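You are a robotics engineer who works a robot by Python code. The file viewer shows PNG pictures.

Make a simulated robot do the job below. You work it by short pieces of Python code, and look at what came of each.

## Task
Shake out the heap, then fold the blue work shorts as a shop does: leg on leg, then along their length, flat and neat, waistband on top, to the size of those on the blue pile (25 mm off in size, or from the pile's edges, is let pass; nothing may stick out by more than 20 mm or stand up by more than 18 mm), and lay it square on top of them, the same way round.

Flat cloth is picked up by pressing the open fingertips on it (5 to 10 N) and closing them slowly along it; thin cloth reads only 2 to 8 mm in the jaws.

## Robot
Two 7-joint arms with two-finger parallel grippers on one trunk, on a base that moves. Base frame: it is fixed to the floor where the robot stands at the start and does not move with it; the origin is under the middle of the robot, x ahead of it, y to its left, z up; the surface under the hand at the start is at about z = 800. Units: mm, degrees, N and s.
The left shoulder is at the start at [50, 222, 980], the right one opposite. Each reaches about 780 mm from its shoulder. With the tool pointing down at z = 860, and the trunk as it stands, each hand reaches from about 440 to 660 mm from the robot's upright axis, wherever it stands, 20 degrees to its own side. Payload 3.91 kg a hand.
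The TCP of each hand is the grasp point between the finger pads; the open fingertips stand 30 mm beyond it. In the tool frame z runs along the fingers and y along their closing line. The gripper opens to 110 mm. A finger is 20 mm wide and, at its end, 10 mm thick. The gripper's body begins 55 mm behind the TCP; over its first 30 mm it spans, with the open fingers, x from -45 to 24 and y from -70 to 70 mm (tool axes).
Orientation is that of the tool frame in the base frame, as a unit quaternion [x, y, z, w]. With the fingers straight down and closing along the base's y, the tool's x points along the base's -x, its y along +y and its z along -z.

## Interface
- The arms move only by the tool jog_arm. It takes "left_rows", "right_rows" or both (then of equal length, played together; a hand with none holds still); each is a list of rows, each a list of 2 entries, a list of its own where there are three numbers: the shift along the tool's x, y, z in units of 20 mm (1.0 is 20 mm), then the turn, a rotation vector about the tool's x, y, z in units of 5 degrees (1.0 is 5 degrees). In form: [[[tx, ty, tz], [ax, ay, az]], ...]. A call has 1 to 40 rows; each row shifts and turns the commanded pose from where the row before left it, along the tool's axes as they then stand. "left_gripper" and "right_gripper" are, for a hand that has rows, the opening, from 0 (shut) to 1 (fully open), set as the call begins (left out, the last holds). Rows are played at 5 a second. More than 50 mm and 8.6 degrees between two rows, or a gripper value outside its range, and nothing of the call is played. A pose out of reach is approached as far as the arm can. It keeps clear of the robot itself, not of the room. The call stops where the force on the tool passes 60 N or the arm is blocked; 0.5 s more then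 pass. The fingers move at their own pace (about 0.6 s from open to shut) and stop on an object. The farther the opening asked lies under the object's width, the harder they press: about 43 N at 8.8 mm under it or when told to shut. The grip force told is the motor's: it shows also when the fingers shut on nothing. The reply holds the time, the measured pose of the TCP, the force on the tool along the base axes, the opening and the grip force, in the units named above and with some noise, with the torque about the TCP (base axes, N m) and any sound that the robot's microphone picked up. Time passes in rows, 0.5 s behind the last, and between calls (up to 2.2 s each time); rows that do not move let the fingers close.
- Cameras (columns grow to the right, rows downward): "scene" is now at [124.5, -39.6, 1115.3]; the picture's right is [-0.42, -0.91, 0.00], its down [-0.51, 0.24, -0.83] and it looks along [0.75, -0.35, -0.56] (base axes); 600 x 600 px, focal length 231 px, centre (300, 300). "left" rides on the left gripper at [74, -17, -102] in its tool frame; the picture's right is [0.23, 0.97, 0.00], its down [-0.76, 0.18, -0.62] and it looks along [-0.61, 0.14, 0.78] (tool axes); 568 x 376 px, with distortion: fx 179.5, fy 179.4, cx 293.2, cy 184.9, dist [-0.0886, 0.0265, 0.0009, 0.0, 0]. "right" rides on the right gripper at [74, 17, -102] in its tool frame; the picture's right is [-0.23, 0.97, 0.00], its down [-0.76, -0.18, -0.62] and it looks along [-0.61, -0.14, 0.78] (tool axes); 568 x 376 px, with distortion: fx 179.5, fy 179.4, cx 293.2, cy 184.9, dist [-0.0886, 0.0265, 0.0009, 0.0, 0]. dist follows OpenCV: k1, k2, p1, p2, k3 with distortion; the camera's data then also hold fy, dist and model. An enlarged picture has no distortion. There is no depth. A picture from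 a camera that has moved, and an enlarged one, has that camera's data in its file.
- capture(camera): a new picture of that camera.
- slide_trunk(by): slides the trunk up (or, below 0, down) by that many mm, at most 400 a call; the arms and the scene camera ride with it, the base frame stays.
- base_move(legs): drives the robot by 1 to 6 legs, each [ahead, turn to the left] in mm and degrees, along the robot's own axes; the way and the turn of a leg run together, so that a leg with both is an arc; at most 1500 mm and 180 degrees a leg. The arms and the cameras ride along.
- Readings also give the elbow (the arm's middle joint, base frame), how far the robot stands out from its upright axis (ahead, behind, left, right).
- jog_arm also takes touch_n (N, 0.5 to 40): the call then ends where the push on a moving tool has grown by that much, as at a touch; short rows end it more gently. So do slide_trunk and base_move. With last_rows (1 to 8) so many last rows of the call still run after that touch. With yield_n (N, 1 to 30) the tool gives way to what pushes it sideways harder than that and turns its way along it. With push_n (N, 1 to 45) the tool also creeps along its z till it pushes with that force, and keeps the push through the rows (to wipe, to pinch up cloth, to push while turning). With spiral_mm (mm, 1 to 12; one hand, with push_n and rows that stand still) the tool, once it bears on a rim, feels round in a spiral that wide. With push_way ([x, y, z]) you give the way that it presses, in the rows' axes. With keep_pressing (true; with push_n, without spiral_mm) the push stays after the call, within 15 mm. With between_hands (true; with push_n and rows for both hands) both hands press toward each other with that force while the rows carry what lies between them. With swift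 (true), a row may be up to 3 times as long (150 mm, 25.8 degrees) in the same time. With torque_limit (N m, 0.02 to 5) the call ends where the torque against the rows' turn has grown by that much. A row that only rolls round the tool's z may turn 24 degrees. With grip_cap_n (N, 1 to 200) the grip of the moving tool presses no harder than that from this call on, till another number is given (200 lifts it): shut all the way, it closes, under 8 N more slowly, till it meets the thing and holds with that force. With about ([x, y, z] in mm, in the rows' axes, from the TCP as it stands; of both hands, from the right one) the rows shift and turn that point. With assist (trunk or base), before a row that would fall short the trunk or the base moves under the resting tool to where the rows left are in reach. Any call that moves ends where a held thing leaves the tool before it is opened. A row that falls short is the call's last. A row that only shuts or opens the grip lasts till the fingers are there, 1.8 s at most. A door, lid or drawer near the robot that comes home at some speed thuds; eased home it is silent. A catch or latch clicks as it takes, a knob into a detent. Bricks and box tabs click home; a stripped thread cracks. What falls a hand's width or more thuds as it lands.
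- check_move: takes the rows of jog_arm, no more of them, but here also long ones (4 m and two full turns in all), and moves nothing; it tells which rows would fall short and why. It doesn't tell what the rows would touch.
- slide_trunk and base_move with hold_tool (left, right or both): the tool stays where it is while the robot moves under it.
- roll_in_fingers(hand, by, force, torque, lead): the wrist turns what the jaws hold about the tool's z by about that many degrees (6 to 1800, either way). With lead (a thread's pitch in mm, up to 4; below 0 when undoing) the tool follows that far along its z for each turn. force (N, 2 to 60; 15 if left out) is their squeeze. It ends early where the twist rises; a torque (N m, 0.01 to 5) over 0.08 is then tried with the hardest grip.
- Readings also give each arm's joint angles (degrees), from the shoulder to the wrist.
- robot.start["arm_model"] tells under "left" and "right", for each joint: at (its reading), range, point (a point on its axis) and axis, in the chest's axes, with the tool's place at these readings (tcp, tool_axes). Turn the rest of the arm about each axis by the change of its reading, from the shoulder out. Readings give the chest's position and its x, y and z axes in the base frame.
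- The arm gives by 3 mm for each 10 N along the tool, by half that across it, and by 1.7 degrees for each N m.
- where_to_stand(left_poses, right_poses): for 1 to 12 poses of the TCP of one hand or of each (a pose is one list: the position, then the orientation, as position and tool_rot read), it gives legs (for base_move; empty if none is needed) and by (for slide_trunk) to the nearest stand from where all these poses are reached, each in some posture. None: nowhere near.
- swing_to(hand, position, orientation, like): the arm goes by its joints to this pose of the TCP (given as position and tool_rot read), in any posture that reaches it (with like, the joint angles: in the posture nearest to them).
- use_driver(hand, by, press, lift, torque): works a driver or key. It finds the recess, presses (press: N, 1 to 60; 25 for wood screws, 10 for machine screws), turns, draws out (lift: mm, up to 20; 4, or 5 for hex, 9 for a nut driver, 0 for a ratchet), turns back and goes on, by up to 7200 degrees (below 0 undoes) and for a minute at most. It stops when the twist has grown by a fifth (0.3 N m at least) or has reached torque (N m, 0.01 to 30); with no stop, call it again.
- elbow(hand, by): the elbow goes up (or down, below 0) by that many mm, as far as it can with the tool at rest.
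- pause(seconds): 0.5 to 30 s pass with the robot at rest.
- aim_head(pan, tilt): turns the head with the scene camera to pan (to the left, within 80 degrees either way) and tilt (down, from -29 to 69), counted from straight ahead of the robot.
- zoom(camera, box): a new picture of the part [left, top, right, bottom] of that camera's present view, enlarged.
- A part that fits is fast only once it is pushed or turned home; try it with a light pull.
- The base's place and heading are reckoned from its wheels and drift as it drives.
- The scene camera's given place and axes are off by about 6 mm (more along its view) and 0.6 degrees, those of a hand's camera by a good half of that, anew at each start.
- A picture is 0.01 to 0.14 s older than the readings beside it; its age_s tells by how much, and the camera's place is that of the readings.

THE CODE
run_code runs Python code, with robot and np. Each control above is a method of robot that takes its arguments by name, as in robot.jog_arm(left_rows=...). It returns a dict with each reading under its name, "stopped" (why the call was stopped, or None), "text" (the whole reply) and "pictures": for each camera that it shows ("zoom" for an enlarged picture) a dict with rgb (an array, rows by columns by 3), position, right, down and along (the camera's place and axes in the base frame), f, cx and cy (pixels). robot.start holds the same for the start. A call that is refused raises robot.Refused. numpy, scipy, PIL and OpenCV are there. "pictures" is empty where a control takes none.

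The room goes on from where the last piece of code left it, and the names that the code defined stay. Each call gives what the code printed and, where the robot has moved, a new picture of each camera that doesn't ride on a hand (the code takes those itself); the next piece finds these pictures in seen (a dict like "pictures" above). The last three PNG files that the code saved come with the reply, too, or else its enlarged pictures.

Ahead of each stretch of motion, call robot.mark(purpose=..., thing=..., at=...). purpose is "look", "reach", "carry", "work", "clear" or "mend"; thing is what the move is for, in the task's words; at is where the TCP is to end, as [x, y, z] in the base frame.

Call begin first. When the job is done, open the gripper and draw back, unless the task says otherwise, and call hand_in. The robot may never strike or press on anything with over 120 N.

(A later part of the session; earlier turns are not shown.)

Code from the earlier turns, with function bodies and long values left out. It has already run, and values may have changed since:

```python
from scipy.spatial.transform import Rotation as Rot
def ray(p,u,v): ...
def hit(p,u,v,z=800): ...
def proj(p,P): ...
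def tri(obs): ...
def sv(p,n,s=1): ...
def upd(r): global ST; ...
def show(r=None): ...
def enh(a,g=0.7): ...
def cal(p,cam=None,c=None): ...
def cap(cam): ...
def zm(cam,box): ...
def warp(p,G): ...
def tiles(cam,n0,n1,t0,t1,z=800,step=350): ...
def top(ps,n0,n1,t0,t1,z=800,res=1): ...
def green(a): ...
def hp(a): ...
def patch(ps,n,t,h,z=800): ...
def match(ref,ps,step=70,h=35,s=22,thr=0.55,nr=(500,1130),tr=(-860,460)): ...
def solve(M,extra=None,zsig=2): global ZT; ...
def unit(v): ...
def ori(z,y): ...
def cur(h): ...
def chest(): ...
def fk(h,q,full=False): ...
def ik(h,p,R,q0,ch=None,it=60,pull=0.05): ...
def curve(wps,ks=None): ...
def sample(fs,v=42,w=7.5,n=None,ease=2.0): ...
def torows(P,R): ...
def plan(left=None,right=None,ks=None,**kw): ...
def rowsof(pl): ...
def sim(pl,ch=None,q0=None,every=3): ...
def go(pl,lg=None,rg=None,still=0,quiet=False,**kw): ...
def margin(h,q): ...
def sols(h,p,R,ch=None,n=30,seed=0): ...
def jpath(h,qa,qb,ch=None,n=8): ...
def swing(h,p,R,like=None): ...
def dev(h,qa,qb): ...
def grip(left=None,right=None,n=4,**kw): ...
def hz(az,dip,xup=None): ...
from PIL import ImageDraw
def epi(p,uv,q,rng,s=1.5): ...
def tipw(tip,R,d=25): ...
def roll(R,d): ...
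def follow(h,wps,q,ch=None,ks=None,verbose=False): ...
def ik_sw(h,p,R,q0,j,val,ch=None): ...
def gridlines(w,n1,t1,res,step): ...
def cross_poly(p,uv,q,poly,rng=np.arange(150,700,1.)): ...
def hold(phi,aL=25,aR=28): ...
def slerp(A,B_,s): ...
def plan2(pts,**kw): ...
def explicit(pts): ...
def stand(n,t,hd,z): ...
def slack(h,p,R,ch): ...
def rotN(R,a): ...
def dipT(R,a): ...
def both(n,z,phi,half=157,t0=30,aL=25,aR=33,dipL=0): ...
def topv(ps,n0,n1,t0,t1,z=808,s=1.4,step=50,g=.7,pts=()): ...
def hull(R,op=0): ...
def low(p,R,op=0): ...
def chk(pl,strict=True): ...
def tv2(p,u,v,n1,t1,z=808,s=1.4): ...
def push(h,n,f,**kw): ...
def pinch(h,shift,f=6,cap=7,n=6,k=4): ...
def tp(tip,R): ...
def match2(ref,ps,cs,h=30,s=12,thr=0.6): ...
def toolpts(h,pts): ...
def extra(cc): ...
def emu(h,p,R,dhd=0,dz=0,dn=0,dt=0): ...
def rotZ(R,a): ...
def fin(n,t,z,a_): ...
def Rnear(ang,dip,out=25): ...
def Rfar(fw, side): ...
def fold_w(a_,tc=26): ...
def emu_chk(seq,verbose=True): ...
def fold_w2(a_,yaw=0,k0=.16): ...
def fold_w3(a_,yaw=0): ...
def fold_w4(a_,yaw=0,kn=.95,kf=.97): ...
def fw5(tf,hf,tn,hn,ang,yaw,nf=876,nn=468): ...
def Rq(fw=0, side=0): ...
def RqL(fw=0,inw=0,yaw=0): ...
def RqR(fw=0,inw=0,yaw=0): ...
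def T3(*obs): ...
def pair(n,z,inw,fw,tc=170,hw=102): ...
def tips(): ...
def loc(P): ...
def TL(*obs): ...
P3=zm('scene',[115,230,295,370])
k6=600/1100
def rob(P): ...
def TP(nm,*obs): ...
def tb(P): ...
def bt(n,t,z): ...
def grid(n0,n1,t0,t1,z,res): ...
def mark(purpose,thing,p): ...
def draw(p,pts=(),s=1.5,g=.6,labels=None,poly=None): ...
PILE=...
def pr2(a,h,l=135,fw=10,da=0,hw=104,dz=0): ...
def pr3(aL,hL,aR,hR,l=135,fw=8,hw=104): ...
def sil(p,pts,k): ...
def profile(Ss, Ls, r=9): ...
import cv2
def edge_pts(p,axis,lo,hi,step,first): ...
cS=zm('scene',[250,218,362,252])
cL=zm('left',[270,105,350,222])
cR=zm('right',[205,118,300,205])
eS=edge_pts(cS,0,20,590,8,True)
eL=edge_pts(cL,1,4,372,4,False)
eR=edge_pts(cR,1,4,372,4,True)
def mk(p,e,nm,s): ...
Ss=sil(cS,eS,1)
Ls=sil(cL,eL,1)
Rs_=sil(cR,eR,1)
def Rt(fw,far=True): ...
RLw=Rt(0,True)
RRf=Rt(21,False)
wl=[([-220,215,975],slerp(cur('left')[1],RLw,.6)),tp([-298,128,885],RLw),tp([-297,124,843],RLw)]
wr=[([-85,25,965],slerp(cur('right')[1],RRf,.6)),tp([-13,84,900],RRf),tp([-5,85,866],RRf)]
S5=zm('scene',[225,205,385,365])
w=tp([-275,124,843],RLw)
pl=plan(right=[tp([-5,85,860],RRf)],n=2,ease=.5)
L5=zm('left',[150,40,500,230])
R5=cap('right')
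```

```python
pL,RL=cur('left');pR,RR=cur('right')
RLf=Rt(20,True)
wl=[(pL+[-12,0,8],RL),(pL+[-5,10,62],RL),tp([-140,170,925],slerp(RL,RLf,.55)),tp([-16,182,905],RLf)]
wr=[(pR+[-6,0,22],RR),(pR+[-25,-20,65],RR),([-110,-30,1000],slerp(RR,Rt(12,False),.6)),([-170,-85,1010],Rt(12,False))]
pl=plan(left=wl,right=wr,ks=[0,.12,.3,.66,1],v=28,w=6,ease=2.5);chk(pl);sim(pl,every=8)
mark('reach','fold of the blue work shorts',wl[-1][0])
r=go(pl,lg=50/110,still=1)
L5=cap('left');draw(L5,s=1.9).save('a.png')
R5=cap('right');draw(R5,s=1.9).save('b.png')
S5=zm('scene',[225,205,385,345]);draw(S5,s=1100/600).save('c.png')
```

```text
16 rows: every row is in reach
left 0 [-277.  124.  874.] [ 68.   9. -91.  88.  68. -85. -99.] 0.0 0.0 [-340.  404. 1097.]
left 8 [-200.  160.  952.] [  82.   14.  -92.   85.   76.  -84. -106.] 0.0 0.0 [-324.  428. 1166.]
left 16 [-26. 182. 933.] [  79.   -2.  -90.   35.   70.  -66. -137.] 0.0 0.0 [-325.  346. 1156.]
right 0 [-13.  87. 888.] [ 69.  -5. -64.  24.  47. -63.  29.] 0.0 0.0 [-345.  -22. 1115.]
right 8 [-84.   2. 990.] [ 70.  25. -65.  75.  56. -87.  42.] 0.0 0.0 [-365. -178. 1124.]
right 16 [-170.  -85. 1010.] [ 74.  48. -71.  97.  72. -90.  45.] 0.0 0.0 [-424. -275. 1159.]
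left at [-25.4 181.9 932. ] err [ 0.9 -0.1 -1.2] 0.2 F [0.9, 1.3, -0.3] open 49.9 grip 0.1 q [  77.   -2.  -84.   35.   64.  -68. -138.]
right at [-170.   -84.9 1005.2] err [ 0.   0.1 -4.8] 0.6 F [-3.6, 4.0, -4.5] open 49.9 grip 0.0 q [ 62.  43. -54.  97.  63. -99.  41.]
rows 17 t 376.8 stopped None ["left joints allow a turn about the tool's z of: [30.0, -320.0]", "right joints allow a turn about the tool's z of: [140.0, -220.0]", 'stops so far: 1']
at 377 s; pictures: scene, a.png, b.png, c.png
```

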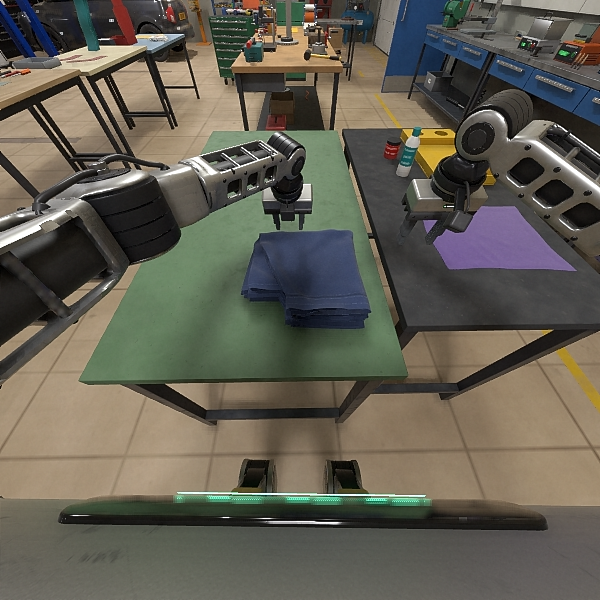

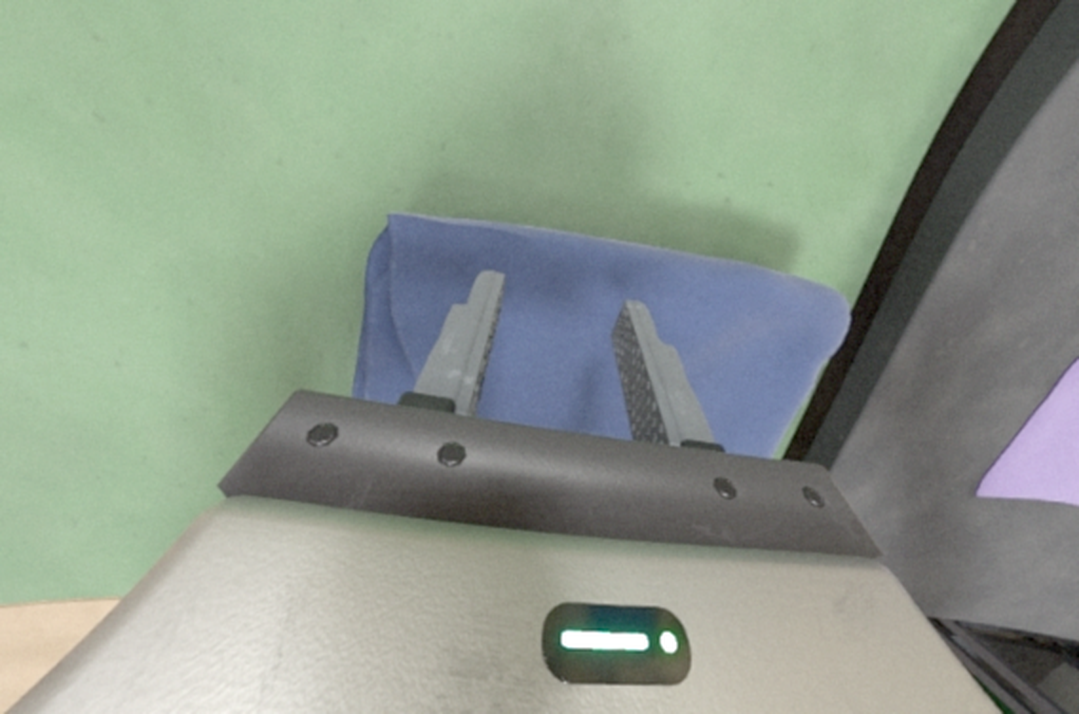

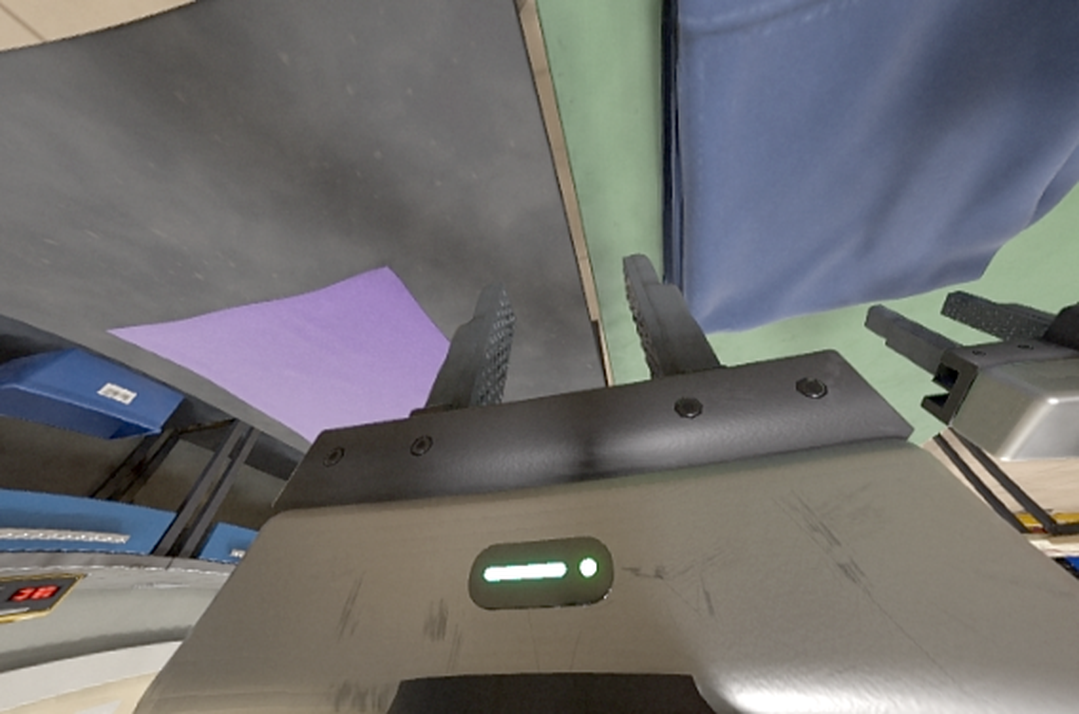

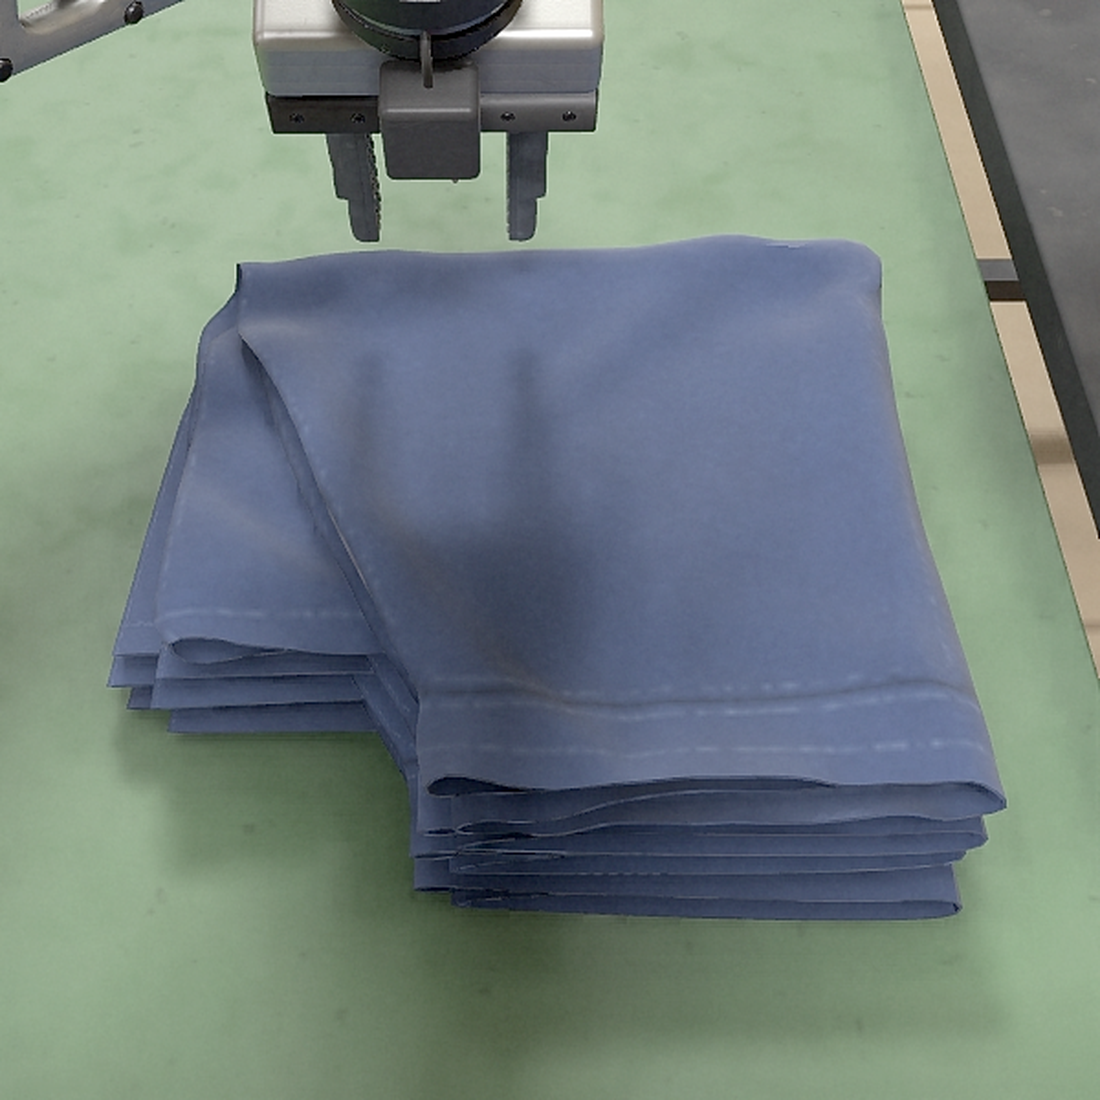

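```python
cL=zm('left',[190,95,460,200]);cS=zm('scene',[250,218,362,252]);cR=zm('right',[350,90,568,190])
eL=edge_pts(cL,0,20,560,6,True);eS=edge_pts(cS,0,20,590,6,True);eR=edge_pts(cR,0,20,560,6,False)
mk(cL,eL,'a.png',1.9);mk(cS,eS,'b.png',1.8);mk(cR,eR,'c.png',1.9)
print(tb(cL['position']).round(),tb(cR['position']).round())
P=np.array([tb(hit(cL,u,v,865)) for u,v in eL]);print([(int(p[1]),round(p[0],1)) for p in P[::5]])
Ls=sil(cL,eL,1);Ss=[s for s in sil(cS,eS,1) if (s[0]+s[1]*(876-s[0][2])/s[1][2])[0]>-30 and (s[0]+s[1]*(876-s[0][2])/s[1][2])[0]<30]
Rs_=[s for s in sil(cR,eR,1) if abs((s[0]+s[1]*(876-s[0][2])/s[1][2])[0])<30]
for r_ in(6,9,12): print(r_,'S',profile(Ss,Ls,r_));print(r_,'R',profile(Rs_,Ls,r_))
```

```text
[  11.  202. 1048.] [-260.  -69. 1093.]
[(276, np.float64(-5.5)), (264, np.float64(8.7)), (250, np.float64(9.7)), (237, np.float64(11.5)), (223, np.float64(13.1)), (209, np.float64(14.3)), (194, np.float64(15.7)), (179, np.float64(16.6)), (164, np.float64(17.3)), (149, np.float64(18.6)), (133, np.float64(19.8)), (117, np.float64(20.7)), (100, np.float64(21.6)), (84, np.float64(23.4)), (66, np.float64(23.5)), (48, np.float64(23.8)), (29, np.float64(23.6)), (7, np.float64(19.3))]
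6 S [(20, 20, 871), (50, 24, 869), (80, 24, 868), (110, 22, 865), (140, 20, 866), (170, 17, 867), (200, 15, 870), (230, 12, 870), (260, 9, 869)]
6 R [(20, 20, 869), (50, 24, 868), (80, 24, 866), (110, 22, 864), (140, 20, 864), (170, 17, 865), (200, 15, 868), (230, 12, 868), (260, 9, 864)]
9 S [(20, 20, 873), (50, 24, 870), (80, 24, 869), (110, 22, 867), (140, 20, 868), (170, 17, 868), (200, 15, 871), (230, 12, 872), (260, 9, 871)]
9 R [(20, 20, 870), (50, 24, 869), (80, 24, 867), (110, 22, 865), (140, 20, 866), (170, 17, 867), (200, 15, 870), (230, 12, 869), (260, 9, 866)]
12 S [(20, 20, 874), (50, 24, 872), (80, 24, 871), (110, 22, 868), (140, 20, 869), (170, 17, 870), (200, 15, 873), (230, 12, 874), (260, 9, 872)]
12 R [(20, 20, 872), (50, 24, 871), (80, 24, 869), (110, 22, 867), (140, 20, 867), (170, 17, 868), (200, 15, 871), (230, 12, 871), (260, 9, 867)]
at 377 s; pictures: a.png, b.png, c.png
```

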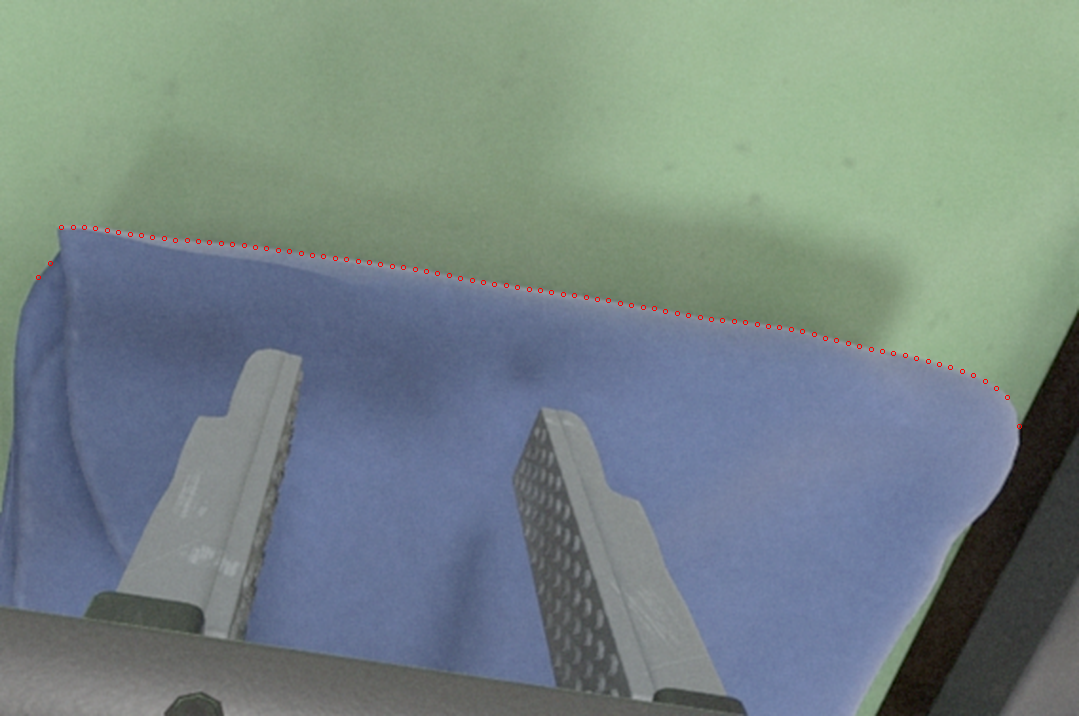

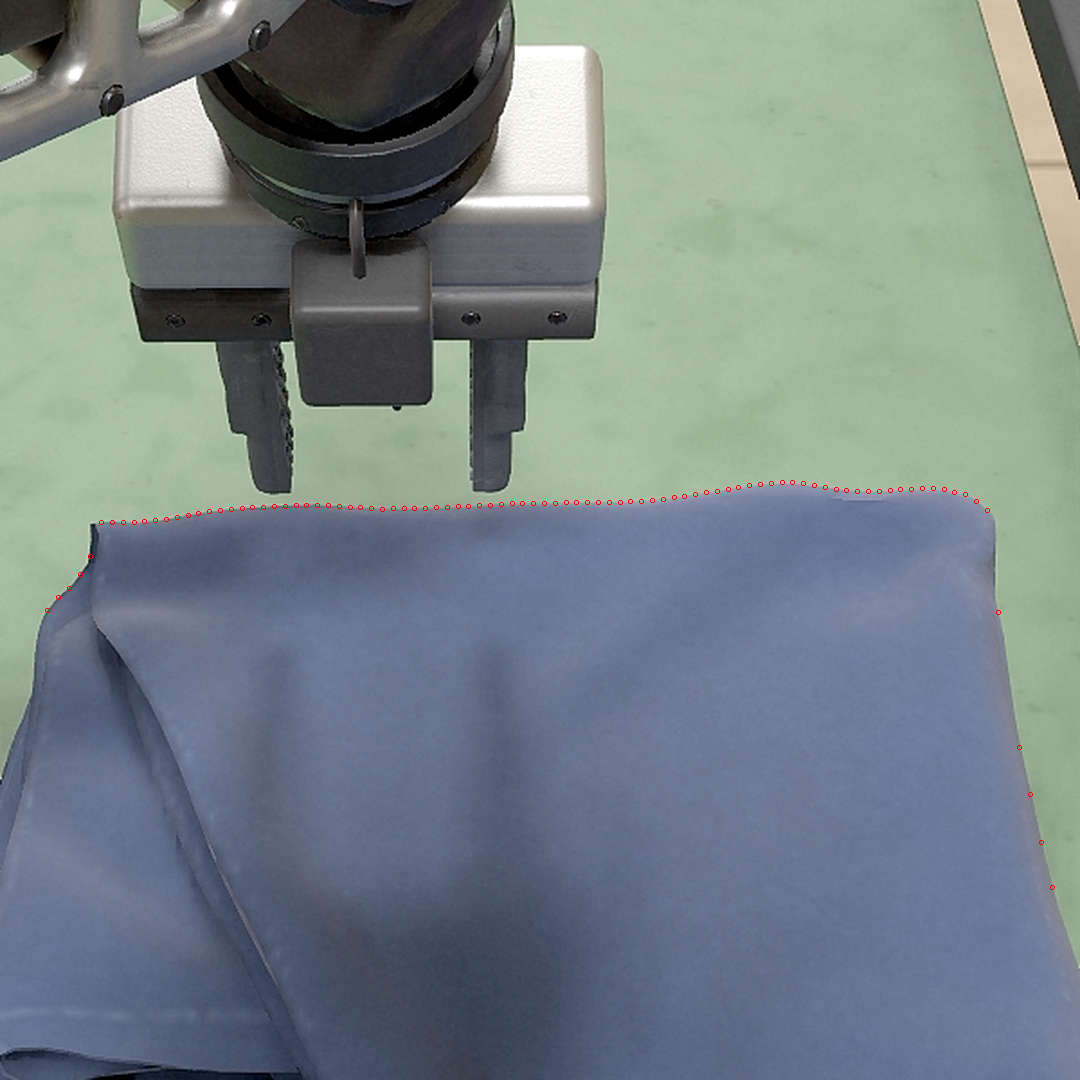

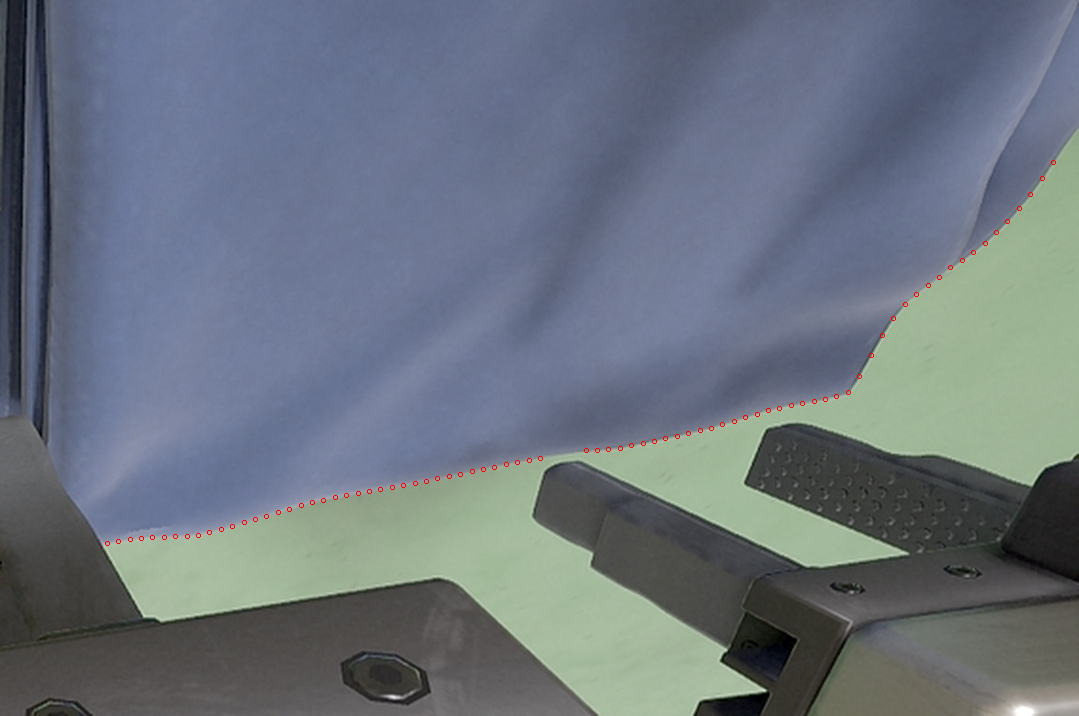

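```python
import inspect
print(PILE)
print(cur('left'),cur('right'))
```

```text
[[   0.    0.  845.]
 [   3.  272.  843.]
 [ -45.  289.  833.]
 [-179.  305.  833.]
 [-192.  287.  835.]
 [-192.  208.  840.]
 [-225.  189.  845.]
 [-263.  188.  842.]
 [-265.   -4.  841.]]
(array([-25.3768509, 181.8608523, 932.       ]), array([[ 0.94079074, -0.00052598,  0.33898747],
       [-0.00008116, -0.99999912, -0.00132638],
       [ 0.33898787,  0.00122033, -0.94078995]])) (array([-169.98057882,  -84.94066919, 1005.2       ]), array([[-0.97966651,  0.00372658,  0.20059823],
       [ 0.00246956,  0.99997572, -0.00651623],
       [-0.20061765, -0.00588834, -0.97965192]]))
at 377 s; pictures: none, as the robot has not moved
```

```python
pS=zm('scene',[225,205,385,345]); draw(pS,s=1100/pS['rgb'].shape[1],poly=PILE).save('a.png')
pL=cap('left'); draw(pL,s=2,poly=PILE).save('b.png')
pR=cap('right'); draw(pR,s=2,poly=PILE).save('c.png')
show()
```

```text
t 376.8 stopped None
left ntz [-25.4 181.9 932. ] rot [0.834, 0.524, 0.146, -0.091] F [0.9, 1.3, -0.3] open 49.9 grip 0.1 q [77.4, -2.3, -83.7, 35.0, 64.2, -68.4, -138.2] elb [-325.  345. 1147.]
right ntz [-170.   -84.9 1005.2] rot [-0.528, 0.843, 0.051, 0.087] F [-3.6, 4.0, -4.5] open 49.9 grip 0.0 q [61.5, 43.4, -53.6, 97.3, 62.6, -99.1, 41.3] elb [-424. -259. 1112.]
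base nt [-671.  162.] 62.8 chest [387.4, -1481.7, 1209.7] out [700.0, 290.0, 290.0, 490.0] head [0.1, 55.0]
at 377 s; pictures: a.png, b.png, c.png
```

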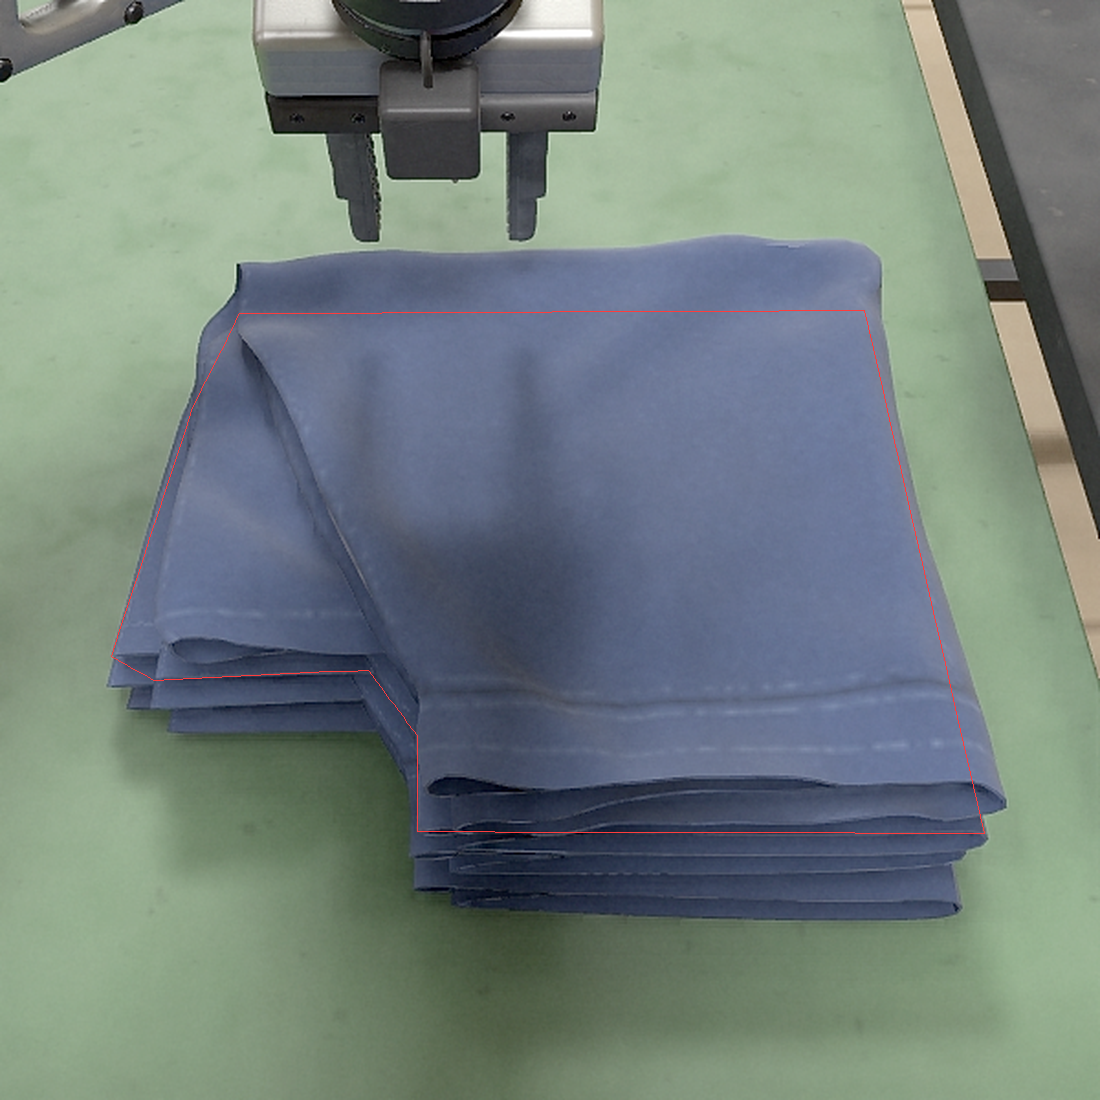

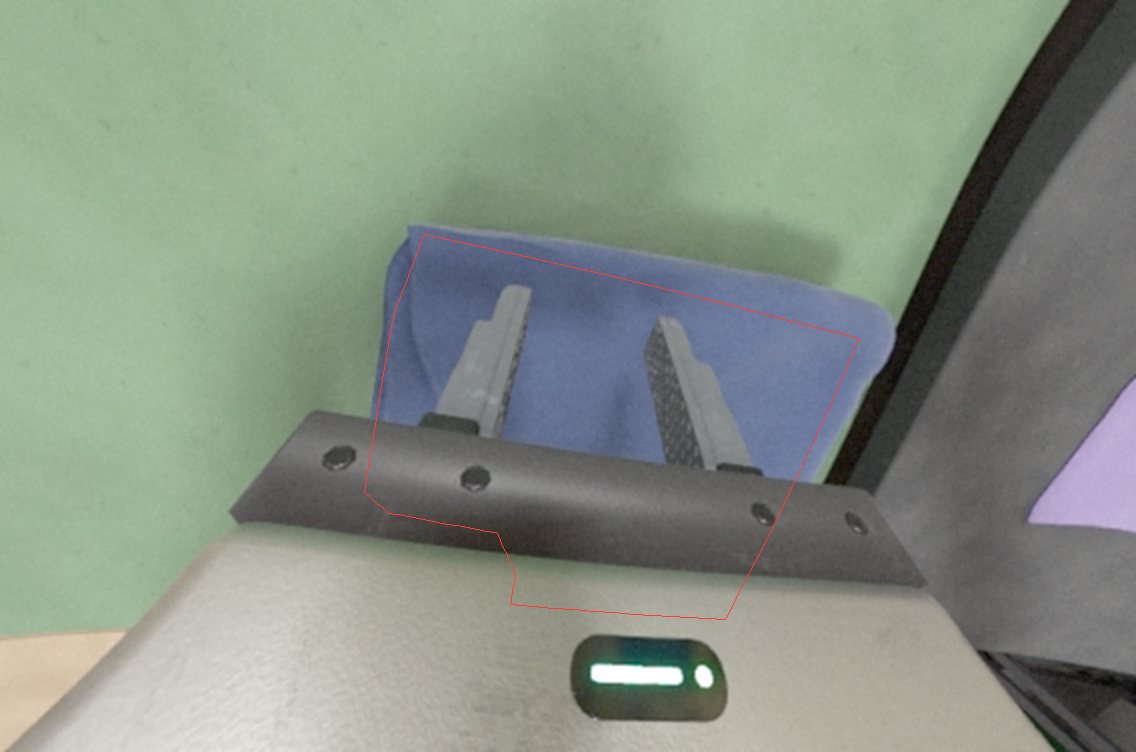

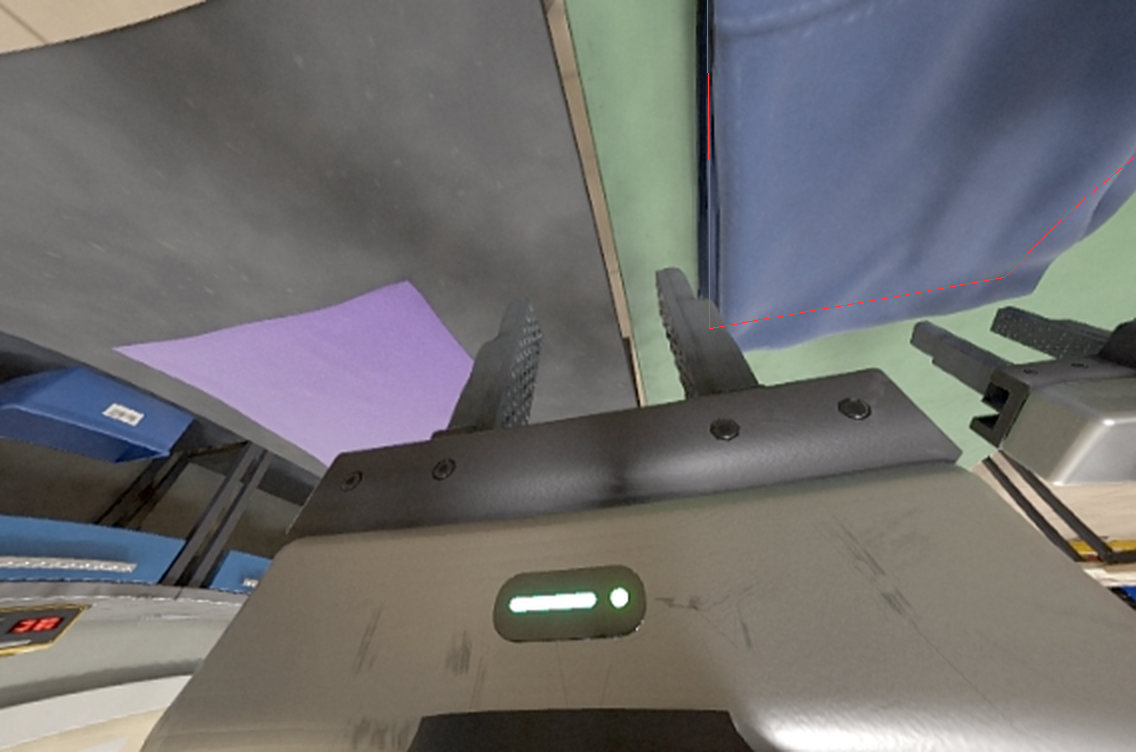

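```python
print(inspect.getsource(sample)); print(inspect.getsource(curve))
def reach(h,tip,R):
    p=tp(np.array(tip,float),R)
    pl=plan(**{h:[(p,R)]},n=12)
    rw=rowsof(pl)
    r=robot.check_move(**rw)
    return r['text'][:160].replace('\n',' | ')
for h,far in(('left',True),('right',False)):
    for fw in(20,25,30,35,40):
        print(h,fw,reach(h,(50,80,845),Rt(fw,far)))
```

```text
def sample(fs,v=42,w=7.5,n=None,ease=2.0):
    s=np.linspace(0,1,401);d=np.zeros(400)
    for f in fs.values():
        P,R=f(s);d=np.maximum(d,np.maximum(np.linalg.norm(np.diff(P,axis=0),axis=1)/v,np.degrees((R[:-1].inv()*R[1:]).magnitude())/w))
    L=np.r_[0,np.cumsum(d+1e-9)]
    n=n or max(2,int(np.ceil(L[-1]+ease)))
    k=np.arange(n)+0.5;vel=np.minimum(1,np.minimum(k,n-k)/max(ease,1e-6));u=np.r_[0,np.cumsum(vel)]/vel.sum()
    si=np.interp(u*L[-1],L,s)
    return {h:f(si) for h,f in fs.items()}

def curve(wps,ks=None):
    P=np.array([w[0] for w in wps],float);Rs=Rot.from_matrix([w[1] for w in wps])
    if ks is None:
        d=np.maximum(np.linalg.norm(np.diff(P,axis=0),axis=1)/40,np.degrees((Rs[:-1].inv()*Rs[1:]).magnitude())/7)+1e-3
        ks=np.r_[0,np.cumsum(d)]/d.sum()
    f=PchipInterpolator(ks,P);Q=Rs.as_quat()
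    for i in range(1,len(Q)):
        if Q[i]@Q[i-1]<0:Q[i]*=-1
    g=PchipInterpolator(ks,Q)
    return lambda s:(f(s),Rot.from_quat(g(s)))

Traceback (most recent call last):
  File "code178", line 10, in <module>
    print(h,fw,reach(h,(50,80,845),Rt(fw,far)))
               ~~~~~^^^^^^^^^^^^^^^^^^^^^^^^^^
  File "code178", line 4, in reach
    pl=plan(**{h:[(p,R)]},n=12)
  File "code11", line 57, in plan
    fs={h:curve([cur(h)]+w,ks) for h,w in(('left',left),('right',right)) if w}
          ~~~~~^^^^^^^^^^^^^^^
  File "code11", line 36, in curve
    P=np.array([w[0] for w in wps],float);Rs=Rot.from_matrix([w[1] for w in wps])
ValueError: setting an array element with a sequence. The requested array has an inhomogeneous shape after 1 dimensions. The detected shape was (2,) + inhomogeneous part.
at 377 s; pictures: none, as the robot has not moved
```

```python
def reach(h,tip,R):
    pl=plan(**{h:[tp(np.array(tip,float),R)]},n=14)
    r=robot.check_move(**rowsof(pl))
    return r['text'][:200].replace('\n',' | ')
for h,far in(('left',True),('right',False)):
    for fw in(20,25,30,35,40):
        print(h,fw,reach(h,(50,80,845),Rt(fw,far)))
```

```text
left 20 left hand would fall short: row 4, 5, 6, 7, 8, 9, 10, 11, 12, 13 (row 4: the arm is stretched; short by 11.0 mm and 0.0 degrees; no clear posture reaches the last pose from here; it does with the base
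left 25 left hand would fall short: row 4, 5, 6, 7, 8, 9, 10, 11, 12, 13 (row 4: the arm is stretched; short by 10.0 mm and 0.0 degrees; no clear posture reaches the last pose from here; it does with the base
left 30 left hand would fall short: row 4, 5, 6, 7, 8, 9, 10, 11, 12, 13 (row 4: the arm is stretched; short by 5.0 mm and 0.0 degrees; no clear posture reaches the last pose from here; it does with the base 
left 35 left hand would fall short: row 5, 6, 7, 8, 9, 10, 11, 12, 13 (row 5: the arm is stretched; short by 10.0 mm and 1.0 degrees; no clear posture reaches the last pose from here; it does with the base 10
left 40 left hand would fall short: row 6, 7, 8, 9, 10, 11, 12, 13 (row 6: the arm is stretched; short by 12.0 mm and 2.0 degrees; no clear posture reaches the last pose from here; it does with the base 100.0
right 20 right hand would fall short: row 11, 12, 13, 14 (row 11: the arm is stretched; short by 10.0 mm and 0.0 degrees; no clear posture reaches the last pose from here; it does with the base 100.0 mm ahead 
right 25 right hand would fall short: row 12, 13, 14 (row 12: the arm is stretched; short by 18.0 mm and 1.0 degrees; no clear posture reaches the last pose from here; it does with the base 100.0 mm ahead and 
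right 30 right hand would fall short: row 13, 14 (row 13: the arm is stretched; short by 20.0 mm and 1.0 degrees; the last pose is in reach with the trunk moved by -100.0 mm; with assist the robot looks for a 
right 35 right hand would fall short: row 13, 14 (row 13: the arm is stretched; short by 4.0 mm and 0.0 degrees; the last pose is in reach with the trunk moved by -50.0 mm; with assist the robot looks for a pl
right 40 every row is in reach
at 377 s; pictures: scene
```

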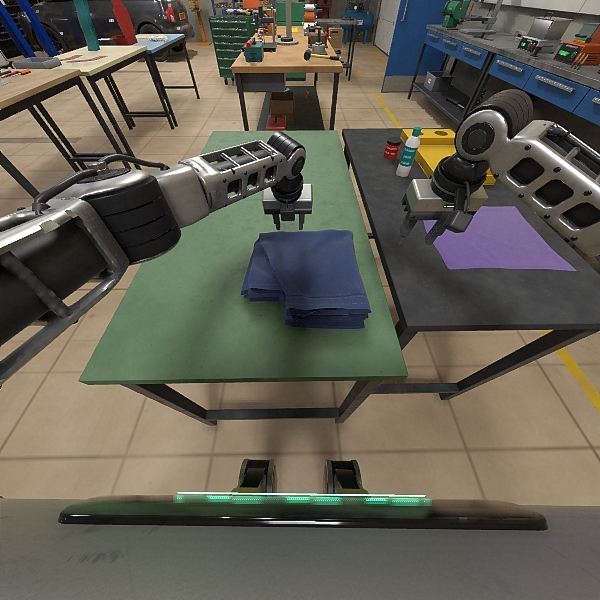

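```python
RB=Rt(31,True)
mark('reach','blue work shorts',tp((50,75,845),RB)[0])
r=upd(robot.slide_trunk(by=-150,hold_tool='both'));show()
```

```text
t 379.6 stopped None
left ntz [-24.5 181.5 932.7] rot [0.834, 0.524, 0.146, -0.091] F [0.0, 1.3, 0.1] open 49.9 grip 0.0 q [92.4, -0.6, -80.6, 39.2, 71.3, -82.7, -139.2] elb [-318.  354. 1075.]
right ntz [-169.8  -85.3 1005.9] rot [-0.528, 0.843, 0.051, 0.087] F [-4.9, 4.0, -4.0] open 49.9 grip 0.0 q [81.4, 39.6, -51.0, 91.5, 73.4, -115.3, 41.6] elb [-389. -244. 1036.]
base nt [-671.  162.] 62.8 chest [387.5, -1481.8, 1059.1] out [700.0, 290.0, 290.0, 480.0] head [0.1, 55.0]
at 380 s; pictures: scene
```

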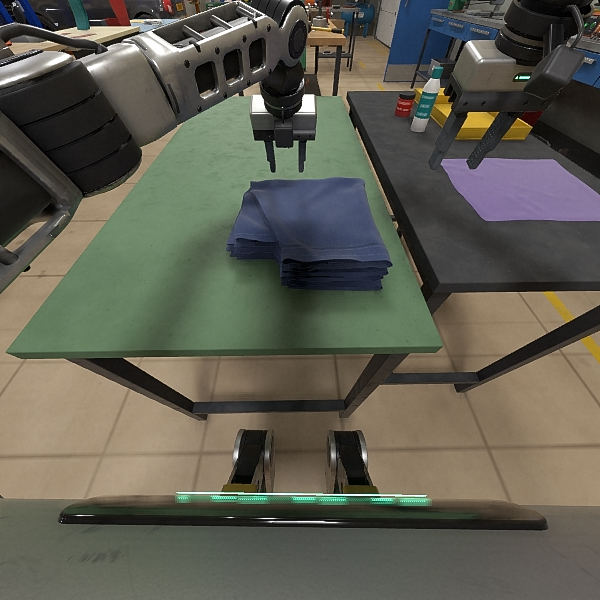

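```python
p0,R0=cur('right')
Rmid=slerp(R0,Rt(22,False),.6)@Rot.from_euler('z',-90,degrees=True).as_matrix() if True else None
RLw=RqL(0,35)
wr=[tp((-90,-40,950),Rmid),tp((30,75,900),RB)]
pL0,RL0=cur('left')
wl=[tp((-130,215,925),slerp(RL0,RLw,.55)),tp((-222,150,915),RLw)]
pl=plan(left=wl,right=wr,ks=[0,.5,1],w=8.2)
sim(pl,every=3);chk(pl,False)
print(RLw.round(2))
```

```text
left 0 [-25. 181. 933.] [  93.   -1.  -81.   39.   72.  -82. -139.] 0.0 0.0 [-318.  354. 1075.]
left 3 [-42. 194. 938.] [  93.    4.  -81.   45.   76.  -86. -129.] 0.0 0.0 [-317.  377. 1078.]
left 6 [-67. 208. 945.] [  93.   10.  -80.   54.   82.  -90. -115.] 0.0 0.0 [-318.  409. 1079.]
left 9 [-95. 218. 951.] [  93.   16.  -79.   62.   89.  -91. -100.] 0.0 0.0 [-322.  440. 1079.]
left 12 [-126.  223.  954.] [ 92.  22. -78.  71.  95. -90. -83.] 0.0 0.0 [-330.  472. 1075.]
left 15 [-157.  219.  953.] [ 91.  28. -77.  80. 101. -86. -66.] 0.0 0.0 [-339.  499. 1067.]
left 18 [-182.  206.  950.] [ 89.  31. -76.  87. 103. -81. -52.] 0.0 0.0 [-346.  515. 1058.]
left 21 [-203.  189.  946.] [ 86.  33. -76.  94. 103. -76. -38.] 0.0 0.0 [-351.  523. 1047.]
left 24 [-220.  169.  940.] [ 84.  34. -75.  99. 101. -71. -26.] 0.0 0.0 [-353.  526. 1037.]
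left 25 [-222.  167.  940.] [ 83.  34. -75. 100. 101. -70. -25.] 0.0 0.0 [-354.  526. 1035.]
right 0 [-170.  -85. 1006.] [  85.   42.  -56.   91.   77. -112.   43.] 0.0 0.0 [-395. -251. 1048.]
right 3 [-162.  -83. 1003.] [  93.   44.  -69.   90.   83. -104.   27.] 0.0 0.0 [-401. -259. 1078.]
right 6 [-147.  -75.  998.] [ 98.  43. -78.  87.  86. -98.   4.] 0.0 0.0 [-399. -254. 1094.]
right 9 [-129.  -62.  991.] [100.  40. -83.  84.  86. -93. -20.] 0.0 0.0 [-391. -242. 1103.]
right 12 [-104.  -43.  980.] [100.  36. -87.  80.  85. -88. -44.] 0.0 0.0 [-378. -224. 1106.]
right 15 [-74. -18. 967.] [ 99.  30. -89.  73.  82. -83. -67.] 0.0 0.0 [-362. -196. 1103.]
right 18 [-44.  11. 954.] [ 98.  22. -90.  65.  79. -79. -90.] 0.0 0.0 [-346. -162. 1098.]
right 21 [-15.  42. 940.] [  96.   15.  -91.   56.   76.  -74. -114.] 0.0 0.0 [-334. -123. 1089.]
right 24 [ 12.  72. 927.] [  94.    7.  -91.   45.   74.  -68. -138.] 0.0 0.0 [-327.  -83. 1078.]
right 25 [ 15.  75. 926.] [  93.    6.  -91.   44.   73.  -68. -140.] 0.0 0.0 [-327.  -79. 1076.]
25 rows: every row is in reach
[[ 0.    1.    0.  ]
 [ 0.82  0.   -0.57]
 [-0.57  0.   -0.82]]
at 380 s; pictures: scene
```

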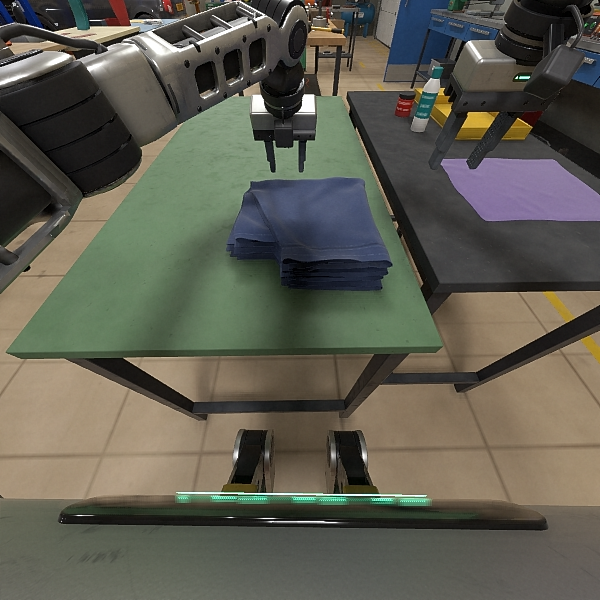

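```python
wr=[tp((-80,-35,950),Rmid),tp((46,75,895),RB)]
wl=[tp((-120,225,920),slerp(RL0,RLw,.55)),tp((-215,215,915),RLw)]
pl=plan(left=wl,right=wr,ks=[0,.5,1],w=8.2);chk(pl)
mark('reach','blue work shorts',wr[-1][0])
go(pl,lg=36/110,rg=75/110)
pS=zm('scene',[215,150,415,310]); draw(pS,s=1100/pS['rgb'].shape[1],poly=PILE).save('a.png')
pR=cap('right'); draw(pR,s=2,poly=PILE).save('b.png')
pL=cap('left'); draw(pL,s=2,poly=PILE).save('c.png')
print(tb(pR['position']).round(0),tb(pL['position']).round(0),tb(pS['position']).round(0))
```

```text
25 rows: every row is in reach
left at [-215.6  232.6  938.5] err [-0.6  0.4 -1.1] 0.2 F [0.9, -0.7, -0.3] open 35.8 grip 0.1 q [ 69.  39. -56. 102.  96. -83. -31.]
right at [ 29.9  76.3 919.3] err [-0.7  1.3 -1.4] 0.2 F [0.2, -2.4, -0.1] open 74.9 grip 0.1 q [  90.    1.  -82.   32.   67.  -68. -147.]
rows 25 t 385.0 stopped None ["left joints allow a turn about the tool's z of: [140.0, -200.0]", "right joints allow a turn about the tool's z of: [320.0, -20.0]", 'stops so far: 1']
[  37.   62. 1045.] [-235.  350.  975.] [-549.  159. 1150.]
at 385 s; pictures: scene, a.png, b.png, c.png
```

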